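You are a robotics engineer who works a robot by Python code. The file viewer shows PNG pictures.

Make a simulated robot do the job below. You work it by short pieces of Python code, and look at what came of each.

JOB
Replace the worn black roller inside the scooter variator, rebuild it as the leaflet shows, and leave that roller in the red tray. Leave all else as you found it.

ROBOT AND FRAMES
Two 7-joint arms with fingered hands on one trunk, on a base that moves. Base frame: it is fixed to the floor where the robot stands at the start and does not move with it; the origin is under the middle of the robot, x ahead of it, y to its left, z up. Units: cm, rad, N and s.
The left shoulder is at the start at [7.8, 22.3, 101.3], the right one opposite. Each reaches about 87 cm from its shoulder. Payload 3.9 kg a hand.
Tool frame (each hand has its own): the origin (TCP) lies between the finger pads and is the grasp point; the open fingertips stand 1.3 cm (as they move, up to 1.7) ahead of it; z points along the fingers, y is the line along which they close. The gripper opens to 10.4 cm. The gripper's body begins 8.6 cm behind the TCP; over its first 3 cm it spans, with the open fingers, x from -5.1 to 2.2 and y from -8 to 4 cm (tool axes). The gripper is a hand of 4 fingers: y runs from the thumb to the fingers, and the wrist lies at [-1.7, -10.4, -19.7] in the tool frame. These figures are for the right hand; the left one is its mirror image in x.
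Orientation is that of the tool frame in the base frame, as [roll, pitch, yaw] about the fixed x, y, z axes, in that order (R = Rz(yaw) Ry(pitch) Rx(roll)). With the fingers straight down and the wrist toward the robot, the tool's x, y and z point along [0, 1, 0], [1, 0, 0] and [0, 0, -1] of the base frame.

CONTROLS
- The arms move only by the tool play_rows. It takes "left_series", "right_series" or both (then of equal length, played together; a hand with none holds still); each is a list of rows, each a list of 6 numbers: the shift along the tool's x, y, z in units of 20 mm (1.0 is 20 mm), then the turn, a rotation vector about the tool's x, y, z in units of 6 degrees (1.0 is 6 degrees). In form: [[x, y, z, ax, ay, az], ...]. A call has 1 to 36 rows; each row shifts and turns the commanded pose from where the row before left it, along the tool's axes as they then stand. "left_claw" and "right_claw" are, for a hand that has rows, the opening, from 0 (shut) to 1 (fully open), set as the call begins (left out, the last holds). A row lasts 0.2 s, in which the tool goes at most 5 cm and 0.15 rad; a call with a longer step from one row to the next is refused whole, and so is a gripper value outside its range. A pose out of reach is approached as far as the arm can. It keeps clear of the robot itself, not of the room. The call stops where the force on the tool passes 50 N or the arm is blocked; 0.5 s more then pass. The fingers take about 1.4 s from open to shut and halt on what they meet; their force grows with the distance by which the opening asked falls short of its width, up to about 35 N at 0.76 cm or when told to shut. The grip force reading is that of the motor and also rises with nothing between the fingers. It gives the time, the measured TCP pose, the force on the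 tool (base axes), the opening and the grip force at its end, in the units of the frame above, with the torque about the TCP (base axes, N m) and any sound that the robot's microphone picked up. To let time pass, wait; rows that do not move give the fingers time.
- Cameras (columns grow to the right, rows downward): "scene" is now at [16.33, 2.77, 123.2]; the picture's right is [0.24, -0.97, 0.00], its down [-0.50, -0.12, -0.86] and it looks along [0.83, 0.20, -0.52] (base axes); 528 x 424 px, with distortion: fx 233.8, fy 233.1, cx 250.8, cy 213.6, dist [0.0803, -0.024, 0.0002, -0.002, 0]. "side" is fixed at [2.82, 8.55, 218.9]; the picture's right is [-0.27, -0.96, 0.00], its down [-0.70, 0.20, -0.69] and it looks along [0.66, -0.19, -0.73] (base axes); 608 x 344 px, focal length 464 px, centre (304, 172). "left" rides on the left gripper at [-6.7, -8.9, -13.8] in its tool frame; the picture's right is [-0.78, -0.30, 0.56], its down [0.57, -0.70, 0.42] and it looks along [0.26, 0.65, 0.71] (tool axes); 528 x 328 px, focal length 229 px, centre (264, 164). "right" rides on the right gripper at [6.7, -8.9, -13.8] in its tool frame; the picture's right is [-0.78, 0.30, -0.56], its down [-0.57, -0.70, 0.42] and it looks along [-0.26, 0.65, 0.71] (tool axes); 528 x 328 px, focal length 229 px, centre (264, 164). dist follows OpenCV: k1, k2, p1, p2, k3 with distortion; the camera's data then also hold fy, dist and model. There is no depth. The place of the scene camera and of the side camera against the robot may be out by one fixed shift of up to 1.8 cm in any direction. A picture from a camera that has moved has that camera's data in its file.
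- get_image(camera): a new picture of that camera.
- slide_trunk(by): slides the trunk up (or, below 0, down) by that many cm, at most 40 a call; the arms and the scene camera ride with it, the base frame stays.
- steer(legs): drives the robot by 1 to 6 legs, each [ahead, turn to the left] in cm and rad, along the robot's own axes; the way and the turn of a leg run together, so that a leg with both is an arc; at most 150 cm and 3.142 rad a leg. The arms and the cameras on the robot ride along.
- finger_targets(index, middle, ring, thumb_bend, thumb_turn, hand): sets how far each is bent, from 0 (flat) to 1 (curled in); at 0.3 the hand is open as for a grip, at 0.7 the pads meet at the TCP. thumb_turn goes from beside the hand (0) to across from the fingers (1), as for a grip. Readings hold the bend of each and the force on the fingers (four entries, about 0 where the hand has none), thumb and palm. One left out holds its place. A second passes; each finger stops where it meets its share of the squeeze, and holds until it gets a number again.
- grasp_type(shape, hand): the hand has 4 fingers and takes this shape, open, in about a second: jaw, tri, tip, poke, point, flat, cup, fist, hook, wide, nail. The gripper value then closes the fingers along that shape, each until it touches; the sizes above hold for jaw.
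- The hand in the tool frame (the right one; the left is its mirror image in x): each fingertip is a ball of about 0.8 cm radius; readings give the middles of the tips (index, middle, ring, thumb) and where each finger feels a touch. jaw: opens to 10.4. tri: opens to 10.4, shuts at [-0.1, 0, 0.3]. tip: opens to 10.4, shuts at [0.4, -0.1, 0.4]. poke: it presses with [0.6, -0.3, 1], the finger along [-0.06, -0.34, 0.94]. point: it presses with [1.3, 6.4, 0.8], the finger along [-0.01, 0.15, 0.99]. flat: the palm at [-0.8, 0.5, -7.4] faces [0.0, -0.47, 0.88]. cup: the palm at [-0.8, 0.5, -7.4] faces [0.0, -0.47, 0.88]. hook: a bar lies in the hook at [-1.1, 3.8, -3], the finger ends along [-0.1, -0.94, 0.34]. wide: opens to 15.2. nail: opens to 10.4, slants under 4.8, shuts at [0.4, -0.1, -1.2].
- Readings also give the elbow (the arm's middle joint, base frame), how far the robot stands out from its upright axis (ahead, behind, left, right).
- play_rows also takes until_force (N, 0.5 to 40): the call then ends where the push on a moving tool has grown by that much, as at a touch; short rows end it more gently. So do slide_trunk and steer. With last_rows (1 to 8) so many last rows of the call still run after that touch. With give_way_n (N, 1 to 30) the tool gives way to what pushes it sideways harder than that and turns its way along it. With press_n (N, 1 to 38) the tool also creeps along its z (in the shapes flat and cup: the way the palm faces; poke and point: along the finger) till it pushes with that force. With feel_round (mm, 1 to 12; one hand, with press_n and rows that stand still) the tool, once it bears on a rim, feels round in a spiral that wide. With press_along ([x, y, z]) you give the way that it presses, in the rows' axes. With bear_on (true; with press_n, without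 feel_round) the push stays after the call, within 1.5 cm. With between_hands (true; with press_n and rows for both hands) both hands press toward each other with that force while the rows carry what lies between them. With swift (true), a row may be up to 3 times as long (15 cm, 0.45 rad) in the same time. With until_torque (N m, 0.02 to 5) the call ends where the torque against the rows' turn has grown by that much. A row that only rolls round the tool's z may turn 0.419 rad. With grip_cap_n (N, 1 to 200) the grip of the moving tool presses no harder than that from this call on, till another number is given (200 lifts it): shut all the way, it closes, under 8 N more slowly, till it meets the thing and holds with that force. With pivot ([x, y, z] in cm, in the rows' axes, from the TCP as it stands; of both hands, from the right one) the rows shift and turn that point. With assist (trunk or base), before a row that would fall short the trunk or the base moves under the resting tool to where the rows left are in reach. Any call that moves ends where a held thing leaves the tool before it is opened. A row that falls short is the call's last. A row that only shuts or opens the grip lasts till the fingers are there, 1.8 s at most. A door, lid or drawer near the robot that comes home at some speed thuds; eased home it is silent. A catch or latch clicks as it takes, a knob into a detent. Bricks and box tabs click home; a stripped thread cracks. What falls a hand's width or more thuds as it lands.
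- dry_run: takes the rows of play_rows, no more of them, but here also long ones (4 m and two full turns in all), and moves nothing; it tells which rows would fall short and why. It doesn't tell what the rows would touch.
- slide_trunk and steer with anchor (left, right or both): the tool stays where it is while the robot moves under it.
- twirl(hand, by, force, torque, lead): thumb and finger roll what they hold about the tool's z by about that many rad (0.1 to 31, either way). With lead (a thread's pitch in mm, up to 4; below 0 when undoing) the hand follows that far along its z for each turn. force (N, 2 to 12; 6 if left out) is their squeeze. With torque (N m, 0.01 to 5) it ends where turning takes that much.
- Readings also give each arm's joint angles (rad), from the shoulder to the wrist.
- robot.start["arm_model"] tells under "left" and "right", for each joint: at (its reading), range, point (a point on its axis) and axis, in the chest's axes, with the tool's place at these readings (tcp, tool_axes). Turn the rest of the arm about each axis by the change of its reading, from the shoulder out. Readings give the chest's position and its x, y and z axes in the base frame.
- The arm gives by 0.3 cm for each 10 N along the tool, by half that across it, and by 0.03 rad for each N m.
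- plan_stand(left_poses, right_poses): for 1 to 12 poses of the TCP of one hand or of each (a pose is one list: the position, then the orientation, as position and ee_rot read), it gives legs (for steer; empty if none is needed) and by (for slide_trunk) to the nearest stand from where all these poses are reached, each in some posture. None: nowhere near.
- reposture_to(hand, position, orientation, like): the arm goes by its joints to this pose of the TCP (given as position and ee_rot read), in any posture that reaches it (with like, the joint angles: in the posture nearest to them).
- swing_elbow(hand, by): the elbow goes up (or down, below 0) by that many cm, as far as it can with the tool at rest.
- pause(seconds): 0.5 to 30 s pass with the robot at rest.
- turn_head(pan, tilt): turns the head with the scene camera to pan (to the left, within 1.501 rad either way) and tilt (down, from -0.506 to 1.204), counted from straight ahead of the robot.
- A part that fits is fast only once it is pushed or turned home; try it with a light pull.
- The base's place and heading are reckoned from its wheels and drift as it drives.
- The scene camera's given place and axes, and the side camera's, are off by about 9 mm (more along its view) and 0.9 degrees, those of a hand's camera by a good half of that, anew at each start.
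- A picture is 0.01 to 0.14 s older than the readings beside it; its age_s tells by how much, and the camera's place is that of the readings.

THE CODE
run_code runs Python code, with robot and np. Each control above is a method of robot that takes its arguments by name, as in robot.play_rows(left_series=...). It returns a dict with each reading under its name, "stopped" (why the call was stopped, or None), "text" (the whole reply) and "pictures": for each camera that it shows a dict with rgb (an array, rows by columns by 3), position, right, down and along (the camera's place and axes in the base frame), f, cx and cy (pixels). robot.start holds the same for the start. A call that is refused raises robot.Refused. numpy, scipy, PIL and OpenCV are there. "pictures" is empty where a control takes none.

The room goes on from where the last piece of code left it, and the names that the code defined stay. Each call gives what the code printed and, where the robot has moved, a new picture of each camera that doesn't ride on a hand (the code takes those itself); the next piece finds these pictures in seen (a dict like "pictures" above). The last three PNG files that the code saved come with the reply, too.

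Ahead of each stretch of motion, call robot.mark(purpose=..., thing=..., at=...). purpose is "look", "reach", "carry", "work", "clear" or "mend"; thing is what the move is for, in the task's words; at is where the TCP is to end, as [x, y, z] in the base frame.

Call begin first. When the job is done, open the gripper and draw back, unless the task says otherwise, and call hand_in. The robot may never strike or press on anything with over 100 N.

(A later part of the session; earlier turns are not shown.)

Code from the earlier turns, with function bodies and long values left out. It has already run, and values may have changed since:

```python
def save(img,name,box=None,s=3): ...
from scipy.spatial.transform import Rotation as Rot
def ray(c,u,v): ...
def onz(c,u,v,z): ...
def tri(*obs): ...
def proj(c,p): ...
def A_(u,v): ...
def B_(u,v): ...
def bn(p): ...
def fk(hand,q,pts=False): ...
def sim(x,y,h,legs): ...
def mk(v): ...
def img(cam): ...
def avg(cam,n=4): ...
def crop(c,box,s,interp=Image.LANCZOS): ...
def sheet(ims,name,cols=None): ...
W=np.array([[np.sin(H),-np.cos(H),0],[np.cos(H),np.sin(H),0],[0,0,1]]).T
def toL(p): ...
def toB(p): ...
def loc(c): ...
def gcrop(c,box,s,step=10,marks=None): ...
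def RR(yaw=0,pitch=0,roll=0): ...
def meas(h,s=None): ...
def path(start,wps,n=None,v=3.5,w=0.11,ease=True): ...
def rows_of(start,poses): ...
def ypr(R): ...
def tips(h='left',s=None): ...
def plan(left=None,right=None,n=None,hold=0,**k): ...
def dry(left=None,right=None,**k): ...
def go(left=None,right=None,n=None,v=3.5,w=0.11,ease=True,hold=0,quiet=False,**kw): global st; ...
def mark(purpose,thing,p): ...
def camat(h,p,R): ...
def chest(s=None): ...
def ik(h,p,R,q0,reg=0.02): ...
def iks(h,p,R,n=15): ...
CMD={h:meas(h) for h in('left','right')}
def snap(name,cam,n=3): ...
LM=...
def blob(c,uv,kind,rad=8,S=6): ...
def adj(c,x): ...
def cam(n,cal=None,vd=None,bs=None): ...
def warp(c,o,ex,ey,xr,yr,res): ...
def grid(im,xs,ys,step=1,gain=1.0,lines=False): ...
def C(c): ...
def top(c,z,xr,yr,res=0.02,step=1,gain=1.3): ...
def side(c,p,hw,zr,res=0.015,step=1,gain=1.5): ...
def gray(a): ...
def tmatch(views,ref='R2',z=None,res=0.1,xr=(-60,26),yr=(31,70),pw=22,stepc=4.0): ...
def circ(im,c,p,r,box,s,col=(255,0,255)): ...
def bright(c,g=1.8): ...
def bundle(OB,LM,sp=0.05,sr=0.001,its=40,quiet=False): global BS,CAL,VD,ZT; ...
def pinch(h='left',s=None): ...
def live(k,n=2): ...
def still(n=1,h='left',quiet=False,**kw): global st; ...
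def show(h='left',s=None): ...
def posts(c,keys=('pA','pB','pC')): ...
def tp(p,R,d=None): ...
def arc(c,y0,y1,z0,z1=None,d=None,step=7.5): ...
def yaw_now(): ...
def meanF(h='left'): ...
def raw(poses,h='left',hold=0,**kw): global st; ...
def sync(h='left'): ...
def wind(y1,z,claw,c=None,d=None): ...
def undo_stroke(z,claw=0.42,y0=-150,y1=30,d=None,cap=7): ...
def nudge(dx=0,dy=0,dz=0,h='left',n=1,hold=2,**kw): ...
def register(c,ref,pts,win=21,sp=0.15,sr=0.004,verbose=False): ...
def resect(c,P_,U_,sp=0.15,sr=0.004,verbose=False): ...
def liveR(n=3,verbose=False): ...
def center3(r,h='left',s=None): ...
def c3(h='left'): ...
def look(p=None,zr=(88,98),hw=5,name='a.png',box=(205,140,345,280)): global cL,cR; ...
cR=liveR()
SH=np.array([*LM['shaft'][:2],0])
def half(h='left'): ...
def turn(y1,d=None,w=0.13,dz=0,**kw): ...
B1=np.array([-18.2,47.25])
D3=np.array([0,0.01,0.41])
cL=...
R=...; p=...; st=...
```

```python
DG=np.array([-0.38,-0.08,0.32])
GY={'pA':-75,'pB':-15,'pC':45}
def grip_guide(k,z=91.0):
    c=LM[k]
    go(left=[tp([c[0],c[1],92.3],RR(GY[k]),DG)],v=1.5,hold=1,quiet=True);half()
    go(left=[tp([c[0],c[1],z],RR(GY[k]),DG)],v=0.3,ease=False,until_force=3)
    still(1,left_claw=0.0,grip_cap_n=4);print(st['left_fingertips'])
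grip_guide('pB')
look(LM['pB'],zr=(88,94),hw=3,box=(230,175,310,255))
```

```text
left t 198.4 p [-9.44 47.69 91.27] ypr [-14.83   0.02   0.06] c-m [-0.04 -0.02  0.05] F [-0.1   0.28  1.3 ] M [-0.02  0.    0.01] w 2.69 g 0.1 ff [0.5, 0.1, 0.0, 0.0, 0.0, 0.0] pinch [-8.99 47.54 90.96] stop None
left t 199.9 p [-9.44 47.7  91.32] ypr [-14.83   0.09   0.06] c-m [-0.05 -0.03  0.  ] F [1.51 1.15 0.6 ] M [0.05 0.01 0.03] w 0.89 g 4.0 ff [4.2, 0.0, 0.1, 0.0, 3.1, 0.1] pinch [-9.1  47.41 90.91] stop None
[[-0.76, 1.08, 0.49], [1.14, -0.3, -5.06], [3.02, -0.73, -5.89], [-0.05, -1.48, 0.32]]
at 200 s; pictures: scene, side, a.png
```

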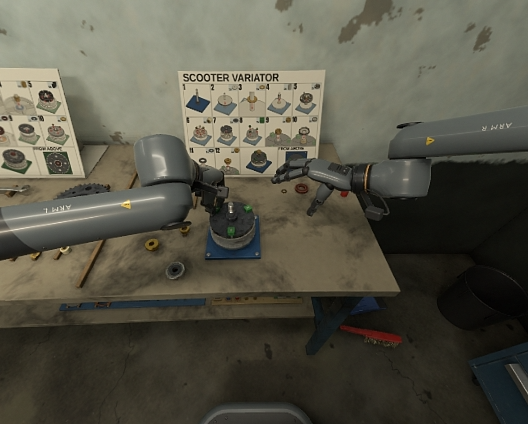

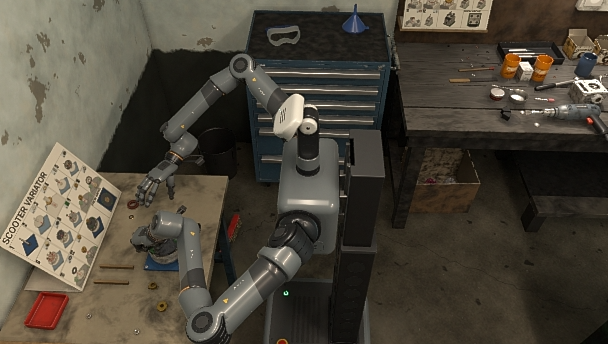

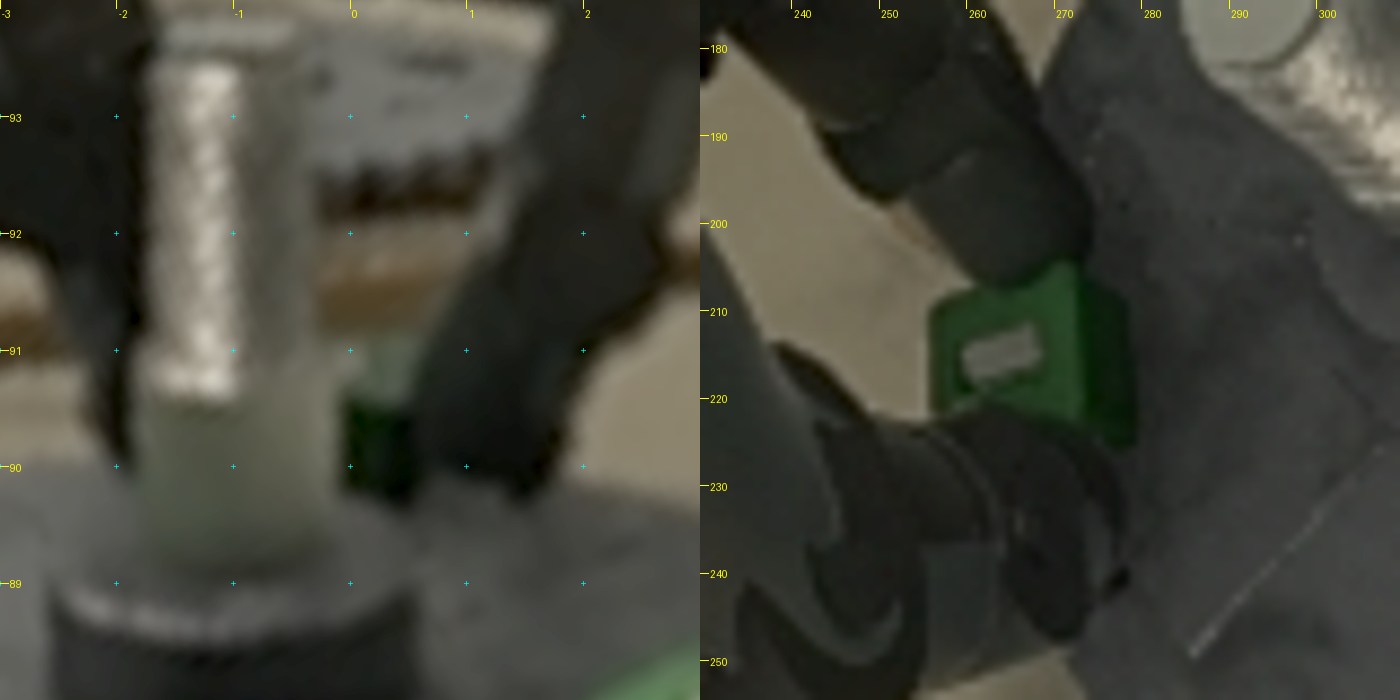

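```python
GREF={'pB':dict(p=meas('left'),cL=cL,cR=cR)}
mark('carry','back-left green guide',[-25,56,83.3])
p,R=CMD['left']
go(left=[(p+[0.06,0.07,0.3],R),(p+[0.06,0.07,2.4],R)],v=0.35,until_force=4)
look(LM['pB'],zr=(88.5,94.5),hw=3,box=(230,175,310,255))
```

```text
left t 202.3 p [-9.39 47.66 93.77] ypr [-14.94   0.03   0.11] c-m [-0.04  0.09 -0.05] F [ 0.41  0.03 -0.7 ] M [0.01 0.   0.02] w 0.86 g 4.0 ff [3.7, 0.0, 0.1, 0.0, 3.6, 0.0] pinch [-9.05 47.36 93.36] stop None
at 202 s; pictures: scene, side, a.png
```

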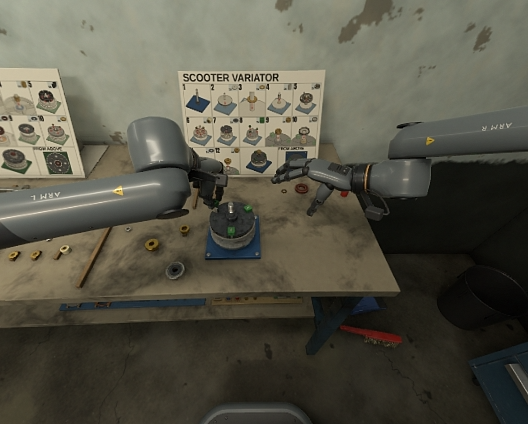

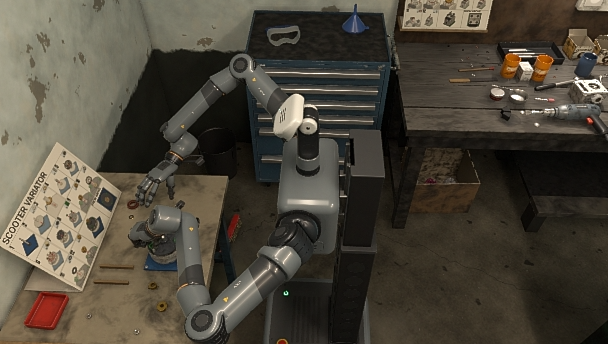

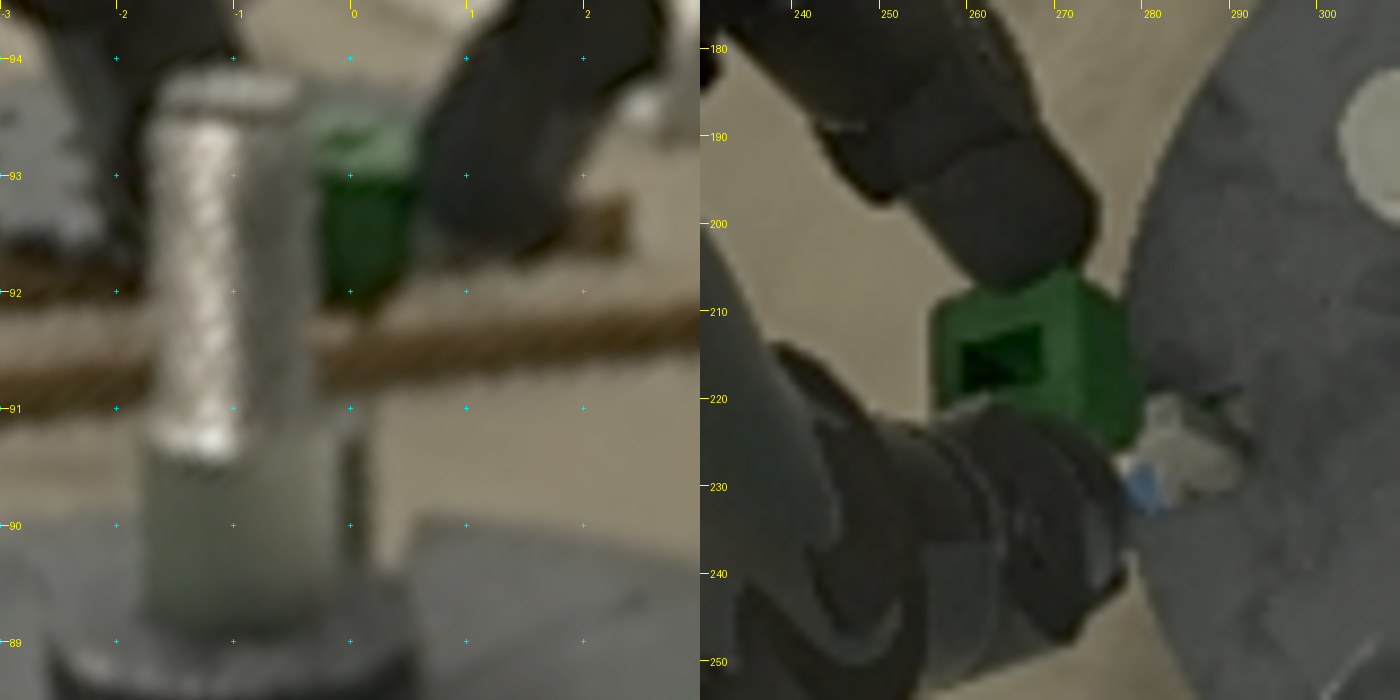

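```python
GP={'pB':np.array([-23.,53]),'pC':np.array([-26.5,53]),'pA':np.array([-30.,53])};GS={}
def park_guide(k,via,zt=83.3):
    g=GP[k]
    go(left=via+[tp([*g,88],RR(-15),DG),tp([*g,zt+0.7],RR(-15),DG)],v=2.8,w=0.12,hold=1,quiet=True)
    go(left=[tp([*g,zt-0.6],RR(-15),DG)],v=0.12,ease=False,until_force=2.5)
    GS[k]=dict(p=meas('left'),c=pinch(),cL=live('left'))
park_guide('pB',[tp([-12,48.5,94],RR(-15),DG),tp([-19,51.5,92.5],RR(-15),DG)])
cL=GS['pB']['cL'];sheet([gcrop(bright(cL,1.4),(230,175,310,255),8)],'a.png')
```

```text
left t 206.6 p [-23.26  53.04  83.88] ypr [-14.94  -0.03   0.  ] c-m [0. 0. 0.] F [-0.13  0.38  0.9 ] M [-0.    0.01  0.03] w 0.79 g 4.5 ff [4.6, 0.0, 0.1, 0.0, 4.5, 0.0] pinch [-22.92  52.74  83.48] stop stopped in row 7 (left hand): the force on the tool changed by as much as was asked; the commanded pose now lies on the row's line, as far along as the tool got
    ["stopped in row 7 (left hand): the force on the tool changed by as much as was asked; the commanded pose now lies on the row's line, as far along as the tool got"]
at 207 s; pictures: scene, side, a.png
```

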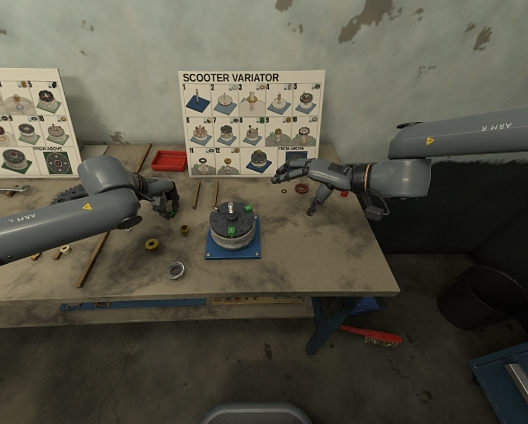

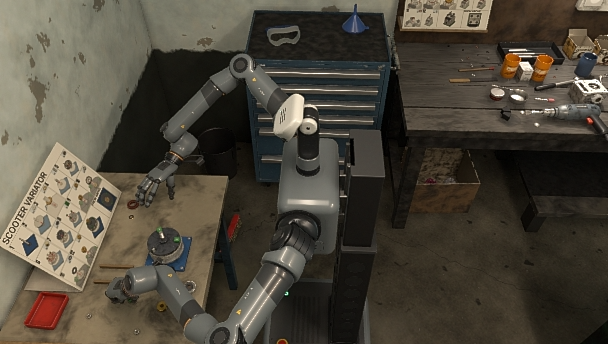

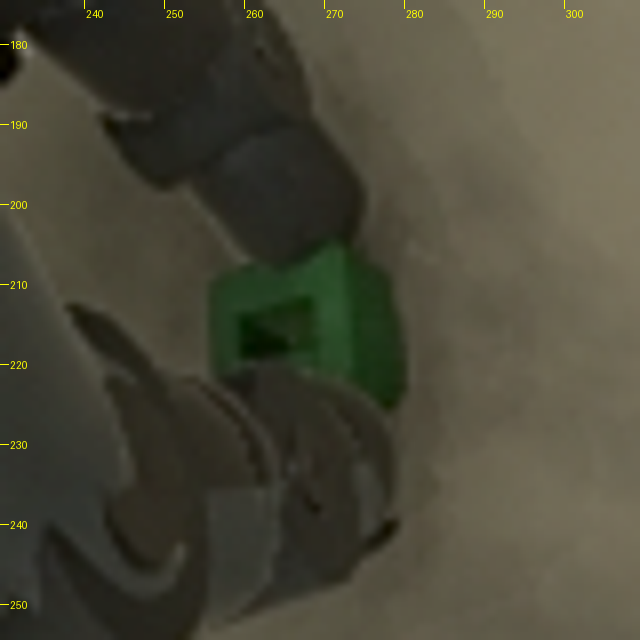

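```python
GY['pC']=-135;GP['pC']=np.array([-28.5,57]);GP['pA']=np.array([-26.5,48]);PY={'pB':-15,'pC':-100,'pA':-75}
def release(claw,up=3.0,thing=''):
    p,R=CMD['left'];mark('clear',thing,p+[0,0,up])
    go(left=[(p,R)],n=1,left_claw=claw,quiet=True)
    go(left=[(p+[0,0,up],R)],v=1.6,quiet=True)
release(0.26,3,'back-left green guide');snap('L12','left')
mark('reach','back-right green guide',[*LM['pC'][:2],91.3])
wp=[tp([-20,52.5,94],RR(-45),DG),tp([-8,50,98.5],RR(-105),DG),tp([*LM['pC'][:2],97],RR(-135),DG),tp([*LM['pC'][:2],93.6],RR(-135),DG)]
a,e=plan(left=wp,v=3,w=0.12);t=robot.dry_run(**a)['text'];print(t)
for y in(-100,-135): print(ik('left',*tp([*GP['pC'],83.4],RR(y)),np.array(st['left_joint angles'])))
if t.startswith('every'):
    go(left=wp,v=3,w=0.12,hold=1)
    look(LM['pC'],zr=(88,96),hw=4,box=(230,175,330,275))
    sheet([top('L12',83.35,(-26,-20),(50,56),0.01),top(cL,90.87,(-4,2),(44.5,50.5),0.01)],'b.png')
```

```text
every row is in reach
left fingertips at the last pose, as now bent (base frame): [[103.8, 30.0, 93.3], [104.6, 32.9, 98.4], [106.1, 34.1, 99.2], [102.8, 34.1, 93.5]]
(array([ 1.08,  0.82, -0.85,  0.85,  1.9 , -1.56, -1.58]), np.float64(0.0007465639470078733), np.float64(0.44674236366051545), array([-36.64,  26.03, 108.5 ]))
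(array([ 1.27,  0.51, -0.79,  0.36,  1.59, -1.91, -2.25]), np.float64(1.3981193957755085), np.float64(0.0953234006258108), array([-27.22,  30.12, 110.2 ]))
left t 214.0 p [-0.94 47.83 93.77] ypr [-135.21    0.09   -0.06] c-m [-0.06 -0.06  0.15] F [-0.19  0.25 -1.3 ] M [-0.02 -0.01  0.05] w 2.39 g 0.1 ff [0.1, 0.1, 0.1, 0.1, 0.1, 0.0] pinch [-1.36 47.58 93.35] stop None
at 214 s; pictures: scene, side, a.png, b.png
```

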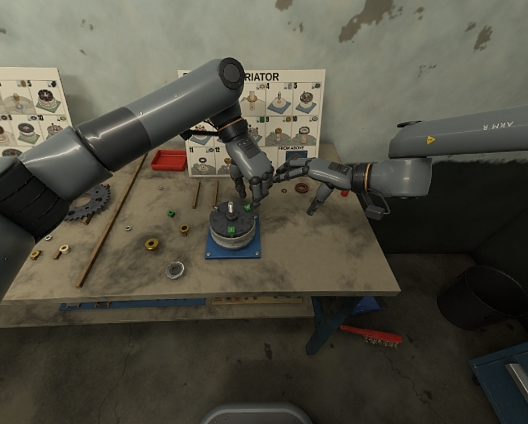

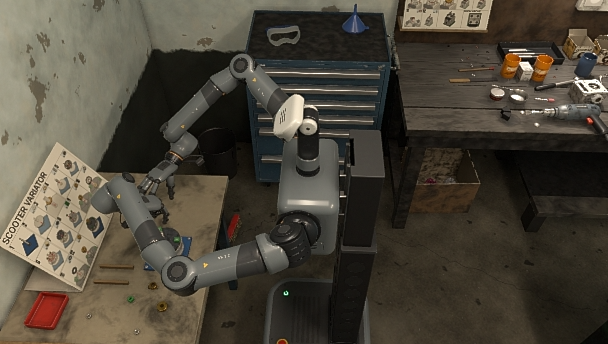

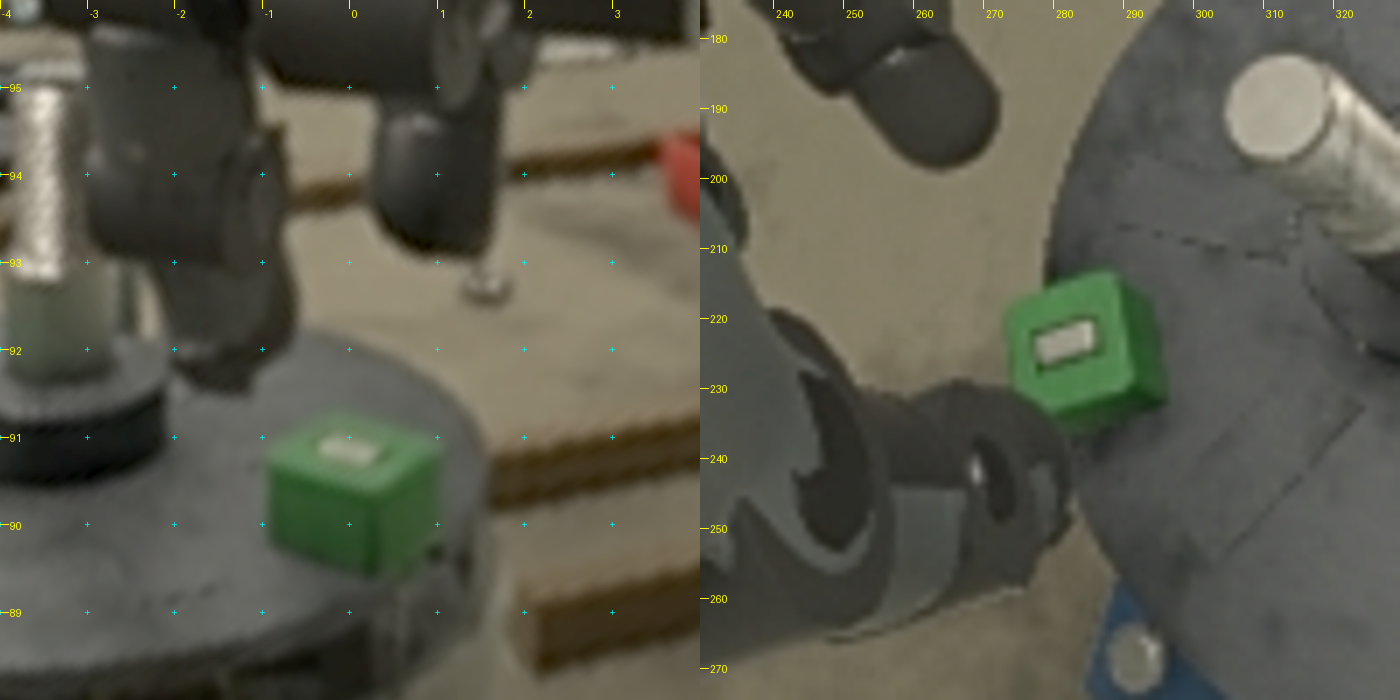

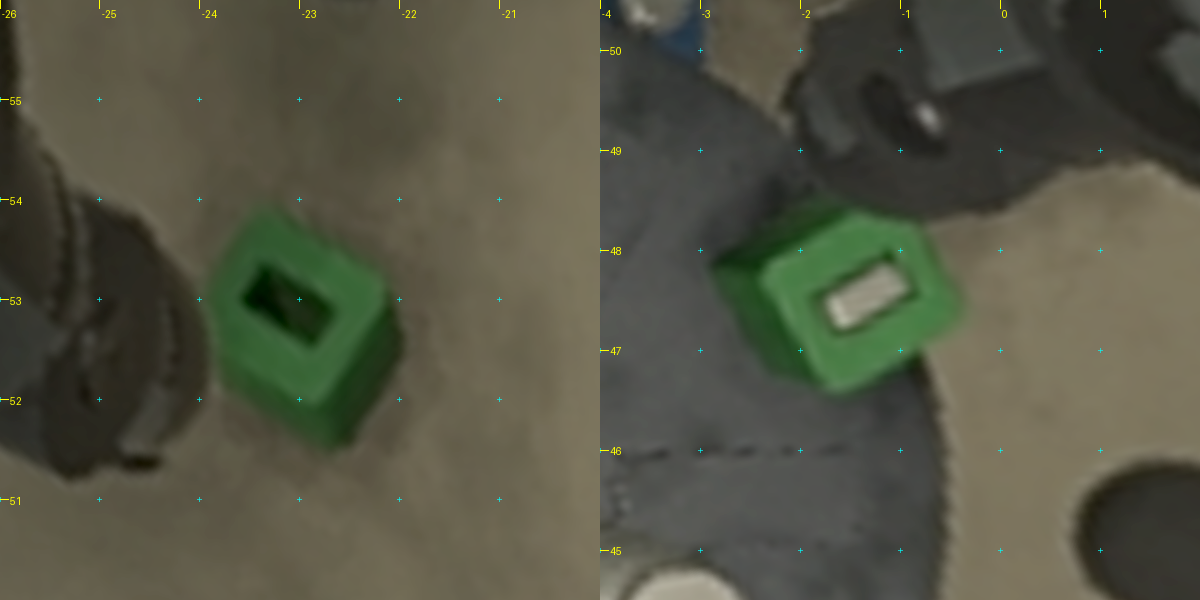

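```python
DG=np.array([-0.40,-0.17,0.38])
def take_guide(k,z=90.97):
    c=LM[k];half()
    go(left=[tp([c[0],c[1],91.8],RR(GY[k]),DG)],v=1.0,quiet=True)
    go(left=[tp([c[0],c[1],z],RR(GY[k]),DG)],v=0.25,ease=False,until_force=3)
    still(1,left_claw=0.0,grip_cap_n=4);print(st['left_fingertips'])
    GREF[k]=dict(p=meas('left'),cL=live('left'),cR=liveR())
    if not 0.6<st['left_grip_width']<1.3: return False
    mark('carry','green guide',[*GP[k],83.8])
    p,R=CMD['left'];f=np.clip(np.array(st['left_contact_force'])@W,-2,2)*0.03
    go(left=[(p+[f[0],f[1],0.3],R),(p+[f[0],f[1],2.4],R)],v=0.35,until_force=4)
    return not st['stopped']
ok=take_guide('pC')
look(LM['pC'],zr=(88.5,94.5),hw=3,box=(230,175,310,255))
```

```text
left t 216.2 p [-1.02 47.7  91.33] ypr [-135.21    0.09   -0.06] c-m [0.1  0.02 0.02] F [-1.01 -0.13  0.8 ] M [0.01 0.01 0.02] w 2.39 g 0.0 ff [0.3, 0.0, 0.0, 0.0, 0.5, 0.0] pinch [-1.44 47.45 90.91] stop None
left t 216.9 p [-1.07 47.72 91.33] ypr [-135.21    0.02   -0.06] c-m [ 0.15 -0.    0.02] F [-0.32  0.95  1.1 ] M [0.01 0.03 0.02] w 0.9 g 1.5 ff [1.3, 0.1, 0.1, 0.1, 2.4, 0.0] pinch [-1.5  47.48 90.89] stop None
[[-0.9, 1.24, 0.57], [1.1, -0.32, -4.58], [3.02, -0.69, -5.35], [-0.05, -1.5, 0.31]]
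left t 219.2 p [-1.03 47.81 93.71] ypr [-135.21    0.09    0.06] c-m [ 0.09 -0.06  0.04] F [-0.09 -0.35  0.4 ] M [-0.03  0.03  0.01] w 0.94 g 3.3 ff [4.5, 0.0, 0.0, 0.0, 4.5, 0.0] pinch [-1.33 47.61 93.37] stop None
at 219 s; pictures: scene, side, a.png
```

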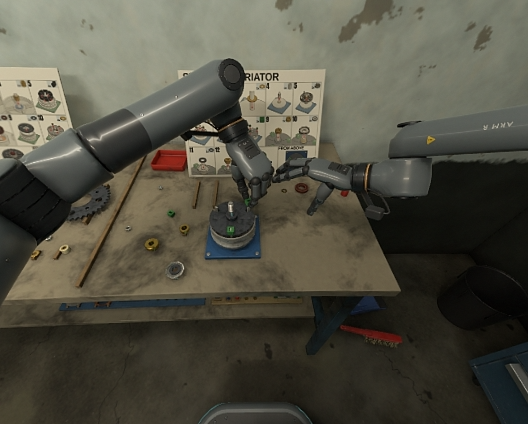

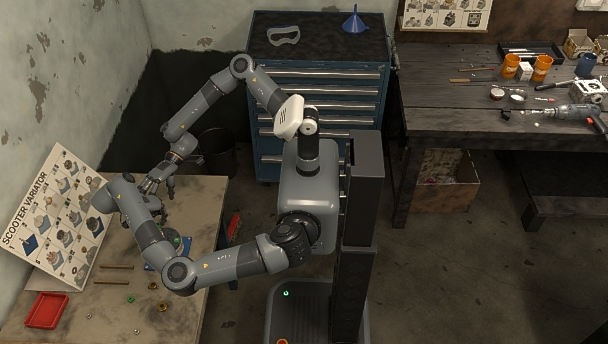

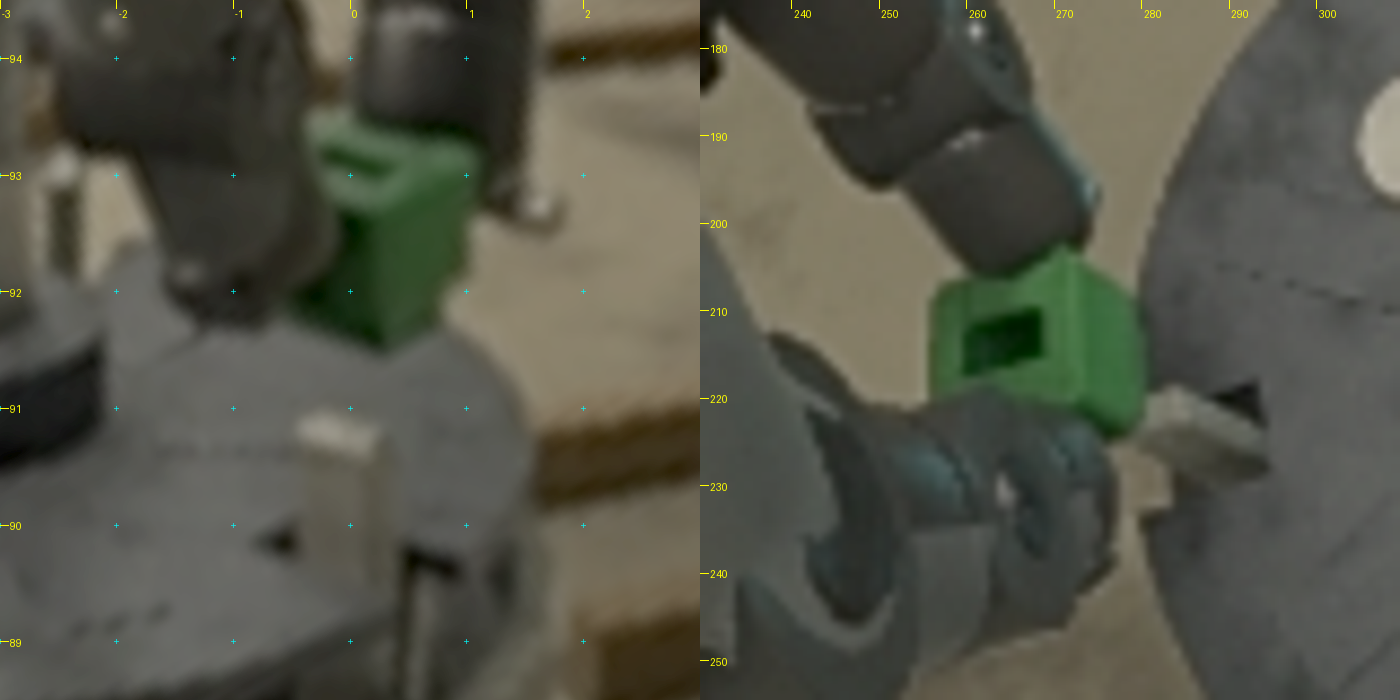

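```python
GP['pC']=np.array([-29,56.]);PY['pC']=-90
def park_guide(k,via,zt=83.4):
    g=GP[k];R=RR(PY[k])
    go(left=via+[tp([*g,88],R,DG),tp([*g,zt+0.6],R,DG)],v=2.8,w=0.12,hold=1,quiet=True)
    go(left=[tp([*g,zt-0.6],R,DG)],v=0.12,ease=False,until_force=2.5)
    GS[k]=dict(p=meas('left'),c=pinch(),cL=live('left'))
    return st['stopped'] and abs(pinch()[2]-zt)<0.25
if park_guide('pC',[tp([-2,48.5,97],RR(-130),DG),tp([-9,51,97],RR(-115),DG),tp([-24,55,92.5],RR(-92),DG)]):
    release(0.26,3,'back-right green guide');snap('L13','left')
    mark('reach','front green guide',[*LM['pA'][:2],91.3])
    go(left=[tp([-23,50,93],RR(-85),DG),tp([-11,42,97],RR(-75),DG),tp([*LM['pA'][:2],96.3],RR(-75),DG),tp([*LM['pA'][:2],93.6],RR(-75),DG)],v=3,hold=1)
    look(LM['pA'],zr=(88,96),hw=4,box=(230,175,330,275))
    sheet([top('L13',83.35,(-32,-26),(53,59),0.01),top(cL,90.87,(-8,-2),(38,44),0.01)],'b.png')
```

```text
left t 225.1 p [-28.93  56.48  83.72] ypr [-90.17  -0.26  -0.06] c-m [0. 0. 0.] F [-0.83  0.56  0.7 ] M [ 0.    0.   -0.01] w 0.87 g 4.1 ff [4.7, 0.0, 0.1, 0.1, 4.7, 0.1] pinch [-29.09  56.06  83.35] stop stopped in row 8 (left hand): the force on the tool changed by as much as was asked; the commanded pose now lies on the row's line, as far along as the tool got
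    ["stopped in row 8 (left hand): the force on the tool changed by as much as was asked; the commanded pose now lies on the row's line, as far along as the tool got"]
left t 230.7 p [-5.12 41.11 94.07] ypr [-74.87   0.32  -0.11] c-m [-0.01  0.07 -0.09] F [ 0.7 -0.5  0. ] M [-0.02  0.05  0.01] w 2.7 g 0.0 ff [0.1, 0.0, 0.1, 0.0, 0.1, 0.0] pinch [-5.1  40.67 93.72] stop None
at 231 s; pictures: scene, side, a.png, b.png
```

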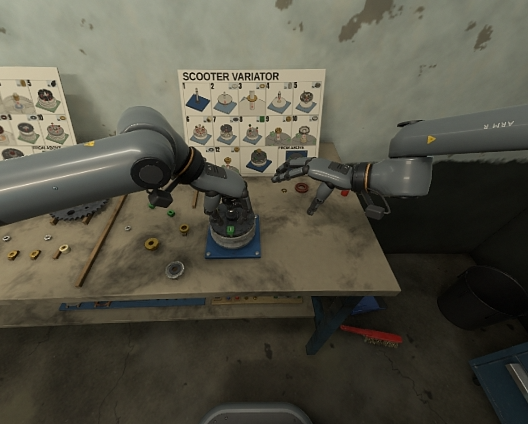

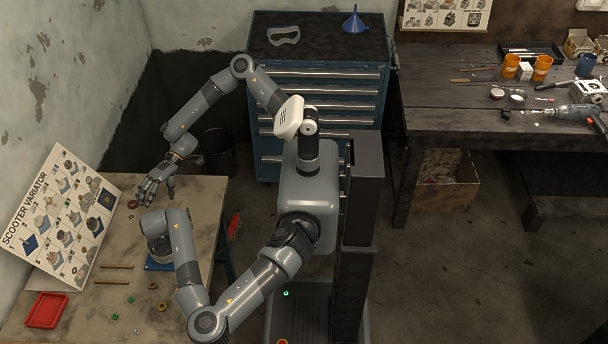

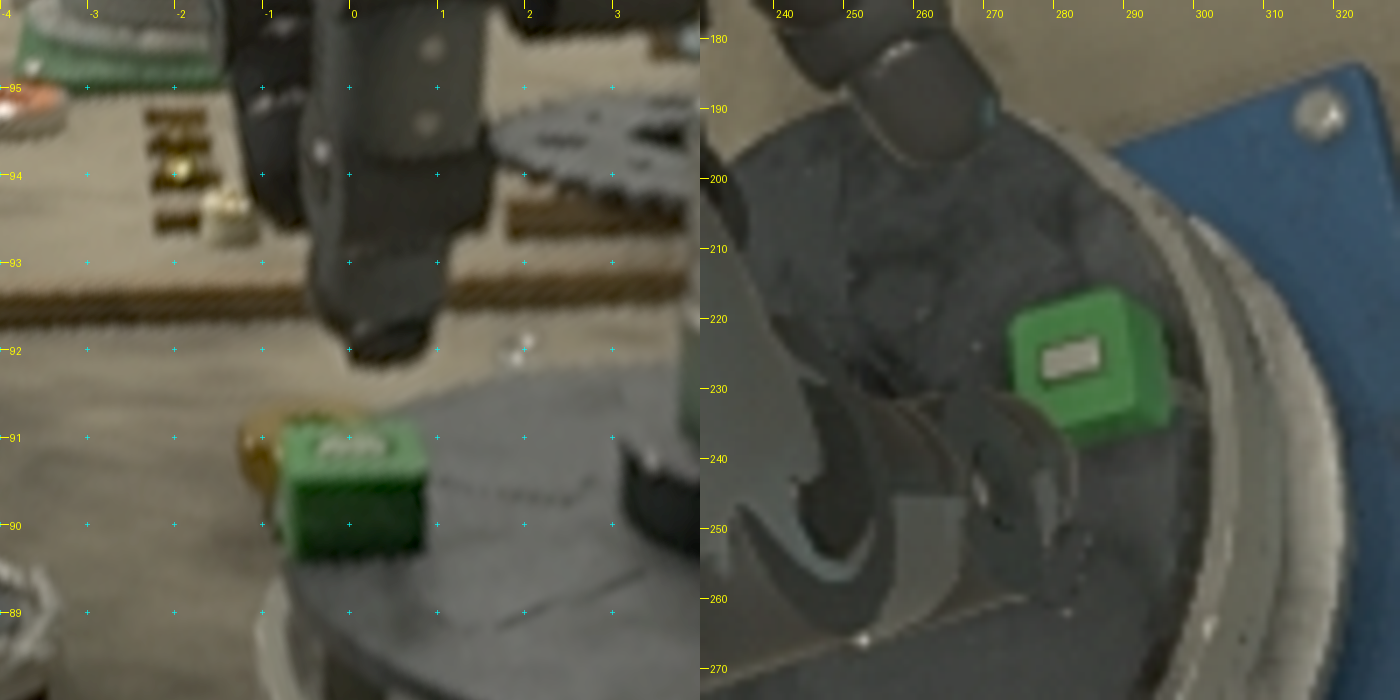

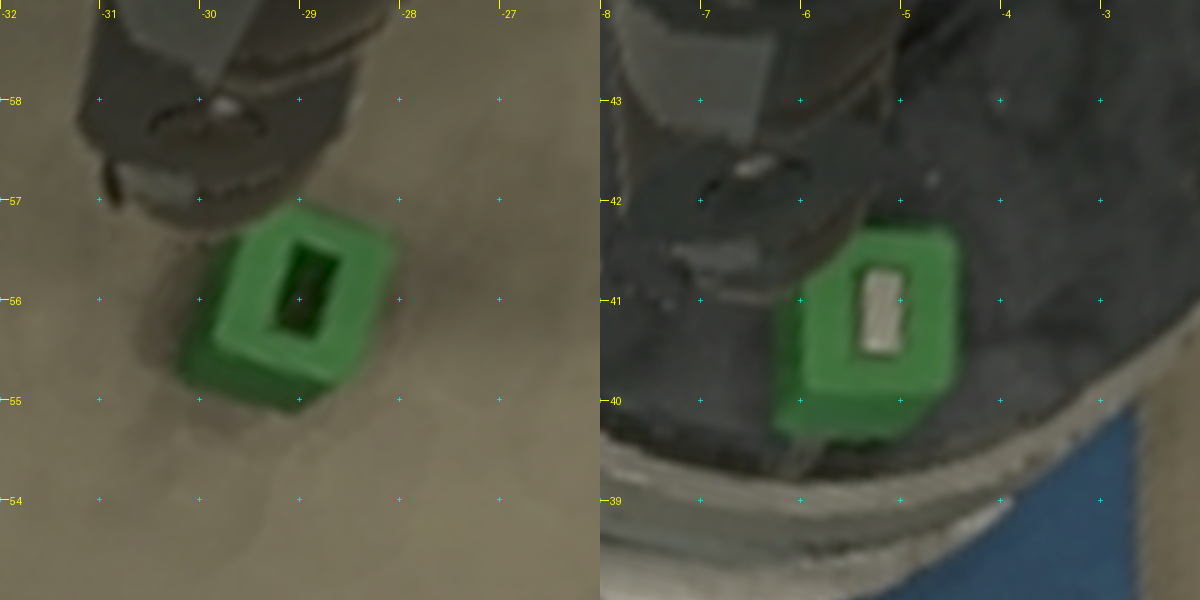

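```python
print(tips())
cS=live('scene')
sheet([side(cR,SH,6,(89,103),0.02,gain=2.2),gcrop(bright(cS,1.6),(205,165,265,235),10)],'a.png')
```

```text
[[-2.87 40.77 93.68]
 [-5.73 42.1  98.64]
 [-6.6  43.8  99.4 ]
 [-7.33 40.57 93.75]]
at 231 s; pictures: a.png
```

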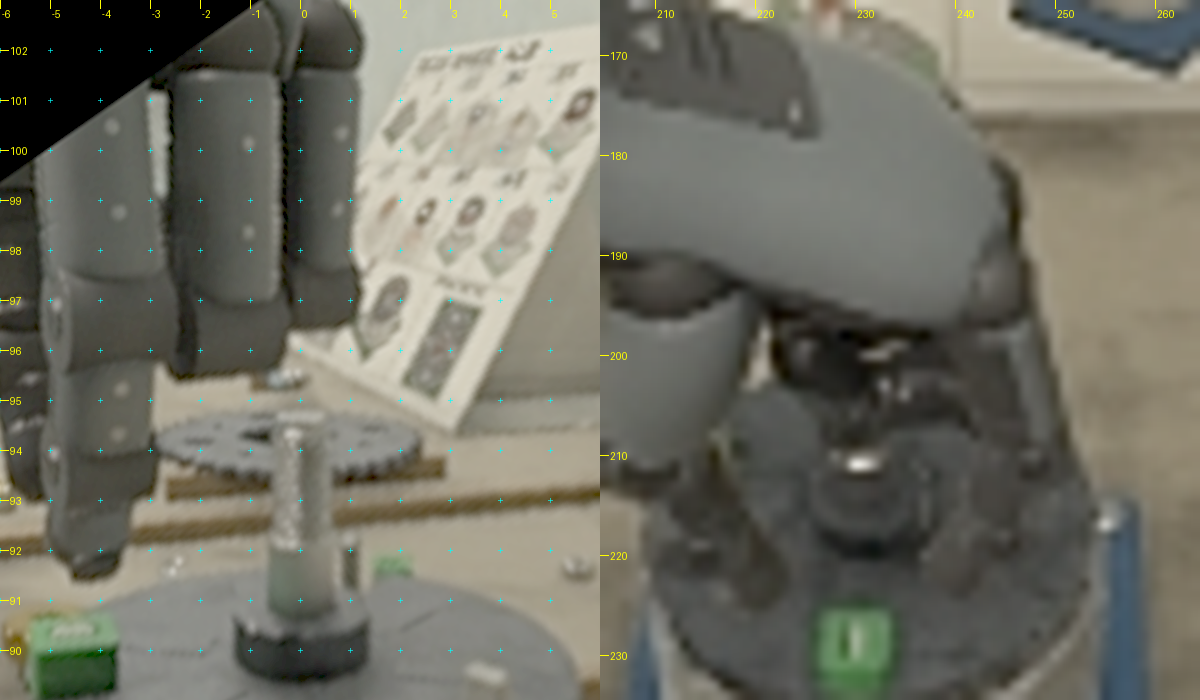

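```python
LM['pA_g']=LM['pA'].copy()
LM['pA']=LM['pA']+[0,0.07,0]
ok=take_guide('pA');LM['pA']=LM['pA_g']
look(LM['pA'],zr=(88.5,94.5),hw=3,box=(230,175,310,255))
if ok and park_guide('pA',[tp([-6,40.5,94.5],RR(-75),DG),tp([-13,40.8,94.5],RR(-75),DG),tp([-23,46,91.5],RR(-75),DG)]):
    release(0.26,3,'front green guide');snap('L14','left')
    sheet([top('L14',83.35,(-29.5,-23.5),(45,51),0.01)],'b.png')
```

```text
left t 233.1 p [-5.11 41.27 91.87] ypr [-74.87   0.44   0.06] c-m [0. 0. 0.] F [0.51 0.07 1.7 ] M [ 0.07  0.02 -0.04] w 2.7 g 0.1 ff [0.0, 0.0, 1.5, 0.0, 0.0, 0.1] pinch [-5.09 40.83 91.51] stop stopped in row 4 (left hand): the force on the tool changed by as much as was asked; the commanded pose now lies on the row's line, as far along as the tool got
    ["stopped in row 4 (left hand): the force on the tool changed by as much as was asked; the commanded pose now lies on the row's line, as far along as the tool got"]
left t 234.6 p [-5.06 41.36 91.9 ] ypr [-74.76   0.32  -0.11] c-m [-0.05 -0.09 -0.03] F [ 1.05 -0.28  1.7 ] M [-0.01  0.02 -0.01] w 0.14 g 4.0 ff [0.1, 0.1, 0.0, 0.0, 0.1, 0.1] pinch [-5.17 41.   91.66] stop None
[[-0.7, 0.38, 0.28], [1.13, -0.3, -4.87], [3.07, -0.76, -5.82], [0.06, -0.8, 0.2]]
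at 235 s; pictures: scene, side, a.png
```

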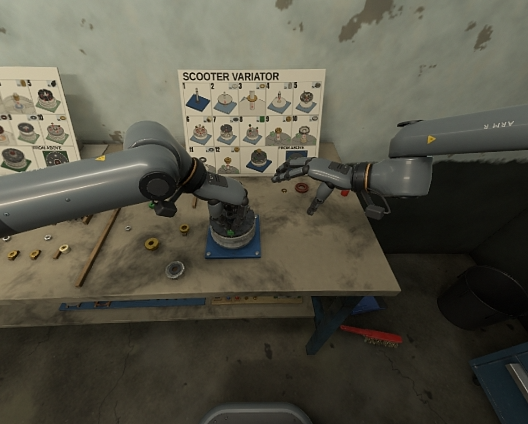

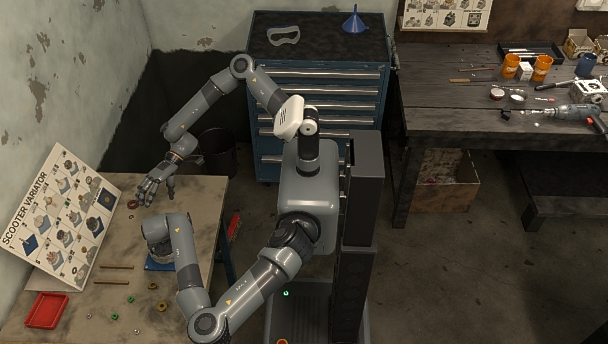

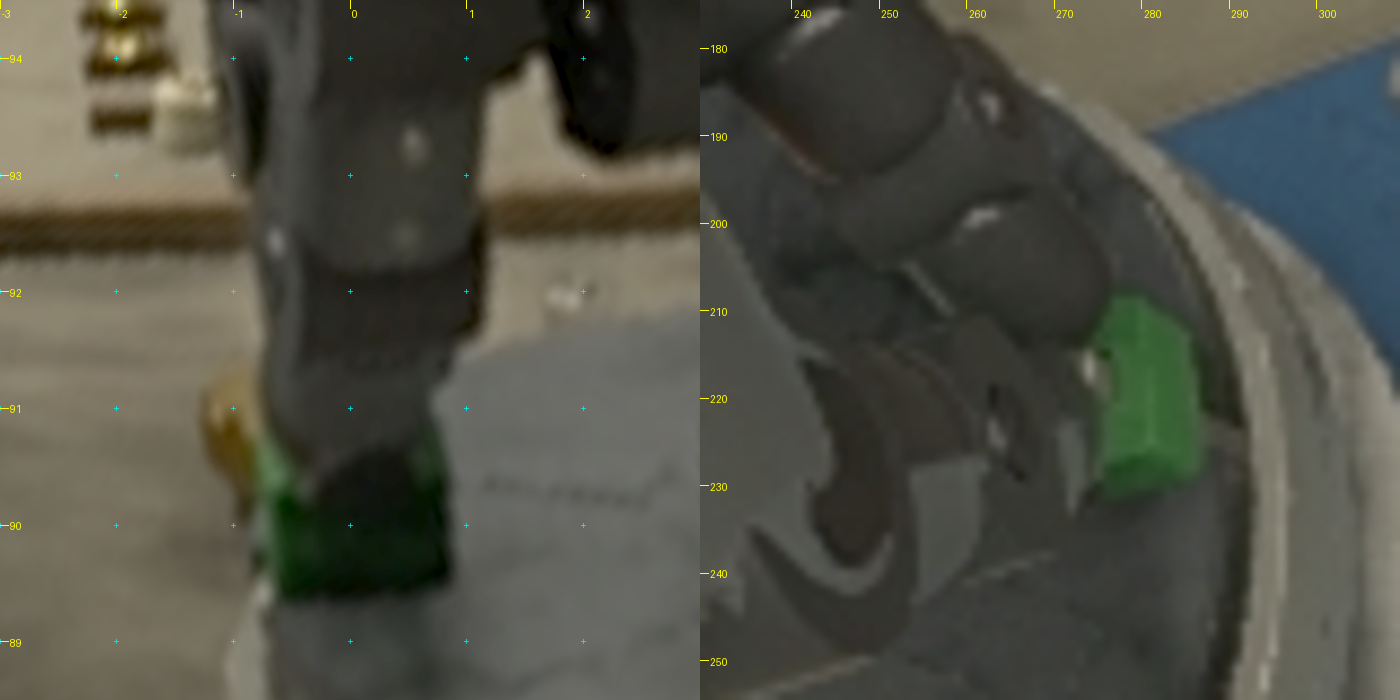

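```python
GR={'pB':RR(-15),'pC':RR(-135),'pA':Rot.from_euler('x',13,degrees=True).as_matrix()@RR(-75)}
PR={'pB':RR(-15),'pC':RR(-90),'pA':GR['pA']}
mark('mend','front green guide',[*LM['pA'][:2],91.4])
c=LM['pA']+[0,0.03,0]
go(left=[tp([c[0],c[1],92.2],RR(-75),DG),tp([c[0],c[1],92.2],GR['pA'],DG)],n=5,hold=1,left_claw=0.26);half()
go(left=[tp([c[0],c[1],91.0],GR['pA'],DG)],v=0.25,ease=False,until_force=3)
look(LM['pA'],zr=(88.5,94.5),hw=3,box=(230,175,310,255))
```

```text
left t 236.0 p [-5.18 41.06 92.72] ypr [-75.53   3.    12.28] c-m [ 0.05  0.06 -0.05] F [ 0.25  0.19 -0.1 ] M [-0.02  0.   -0.03] w 2.41 g 0.1 ff [0.1, 0.0, 0.1, 0.0, 0.0, 0.1] pinch [-5.14 40.73 92.27] stop None
left t 237.4 p [-4.97 41.17 91.47] ypr [-75.48   3.06  12.22] c-m [-0.16 -0.05 -0.  ] F [0.31 0.63 0.8 ] M [ 0.01 -0.01 -0.01] w 2.41 g 0.1 ff [0.4, 0.1, 0.1, 0.1, 0.1, 0.0] pinch [-4.93 40.84 91.02] stop None
at 237 s; pictures: scene, side, a.png
```

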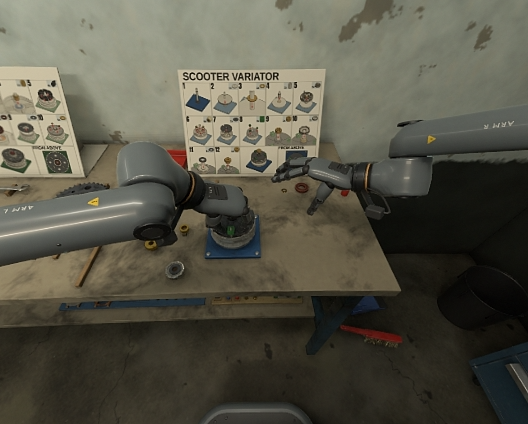

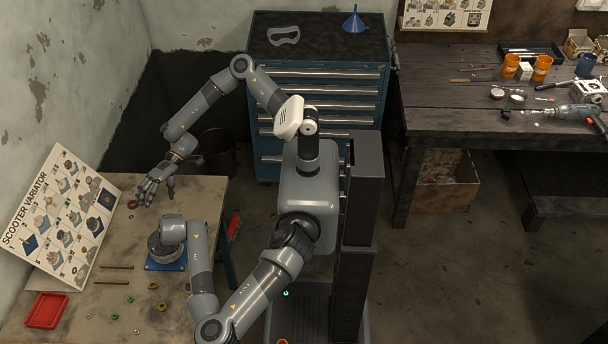

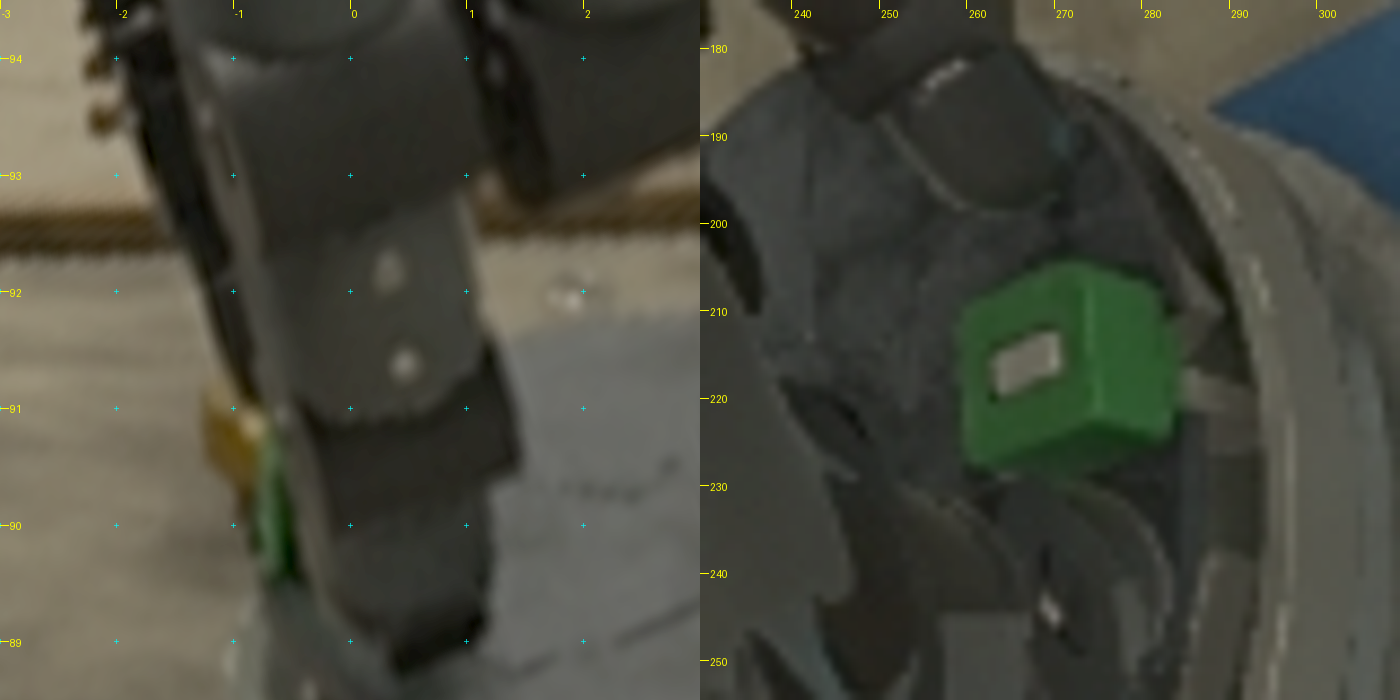

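```python
nudge(-0.15,-0.1,-0.03,hold=3,left_claw=0.0,grip_cap_n=4);print(st['left_fingertips'])
GREF['pA']=dict(p=meas('left'),cL=live('left'),cR=liveR())
def park_guide(k,via,zt=83.4):
    g=GP[k];R=PR[k]
    go(left=via+[tp([*g,88],R,DG),tp([*g,zt+0.6],R,DG)],v=2.8,w=0.12,hold=1,quiet=True)
    go(left=[tp([*g,zt-0.6],R,DG)],v=0.12,ease=False,until_force=2.5)
    GS[k]=dict(p=meas('left'),c=pinch(),cL=live('left'))
    return st['stopped'] and abs(pinch()[2]-zt)<0.25
if 0.6<st['left_grip_width']<1.3:
    mark('carry','front green guide',[*GP['pA'],83.8])
    p,R=CMD['left'];f=np.clip(np.array(st['left_contact_force'])@W,-2,2)*0.03
    go(left=[(p+[f[0],f[1],0.3],R),(p+[f[0],f[1],2.4],R)],v=0.35,until_force=4)
    look(LM['pA'],zr=(88.5,94.5),hw=3,box=(230,175,310,255))
    if not st['stopped'] and st['left_grip_width']>0.6 and park_guide('pA',[tp([-6,40.5,94.5],R,DG),tp([-13,40.8,94.5],R,DG),tp([-23,46,91.5],R,DG)]):
        release(0.26,3,'front green guide');snap('L14','left')
        sheet([top('L14',83.35,(-29.5,-23.5),(45,51),0.01)],'b.png')
```

```text
left t 238.6 p [-5.27 41.13 91.29] ypr [-75.36   3.06  12.22] c-m [-0.01 -0.11  0.15] F [ 0.29 -0.85  0.7 ] M [ 0.02 -0.02 -0.01] w 0.94 g 3.7 ff [4.6, 0.1, 0.0, 0.0, 4.2, 0.0] pinch [-5.35 40.75 90.86] stop None
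[[-0.79, 1.11, 0.38], [1.04, -0.43, -4.95], [3.04, -0.7, -5.72], [-0.06, -1.5, 0.29]]
left t 240.8 p [-5.11 40.99 93.85] ypr [-75.53   3.    12.34] c-m [-0.16 -0.01 -0.01] F [-0.26  0.76  0.7 ] M [-0.02 -0.05  0.01] w 0.95 g 3.8 ff [4.0, 0.0, 0.0, 0.1, 4.1, 0.0] pinch [-5.19 40.62 93.42] stop None
left t 246.0 p [-26.46  48.26  83.82] ypr [-75.41   3.    12.28] c-m [0. 0. 0.] F [ 0.54 -0.66  0.1 ] M [-0.02  0.02 -0.02] w 1.12 g 4.2 ff [4.6, 0.0, 0.1, 0.1, 4.5, 0.0] pinch [-26.55  47.92  83.46] stop stopped in row 8 (left hand): the force on the tool changed by as much as was asked; the commanded pose now lies on the row's line, as far along as the tool got
    ["stopped in row 8 (left hand): the force on the tool changed by as much as was asked; the commanded pose now lies on the row's line, as far along as the tool got"]
at 248 s; pictures: scene, side, a.png, b.png
```

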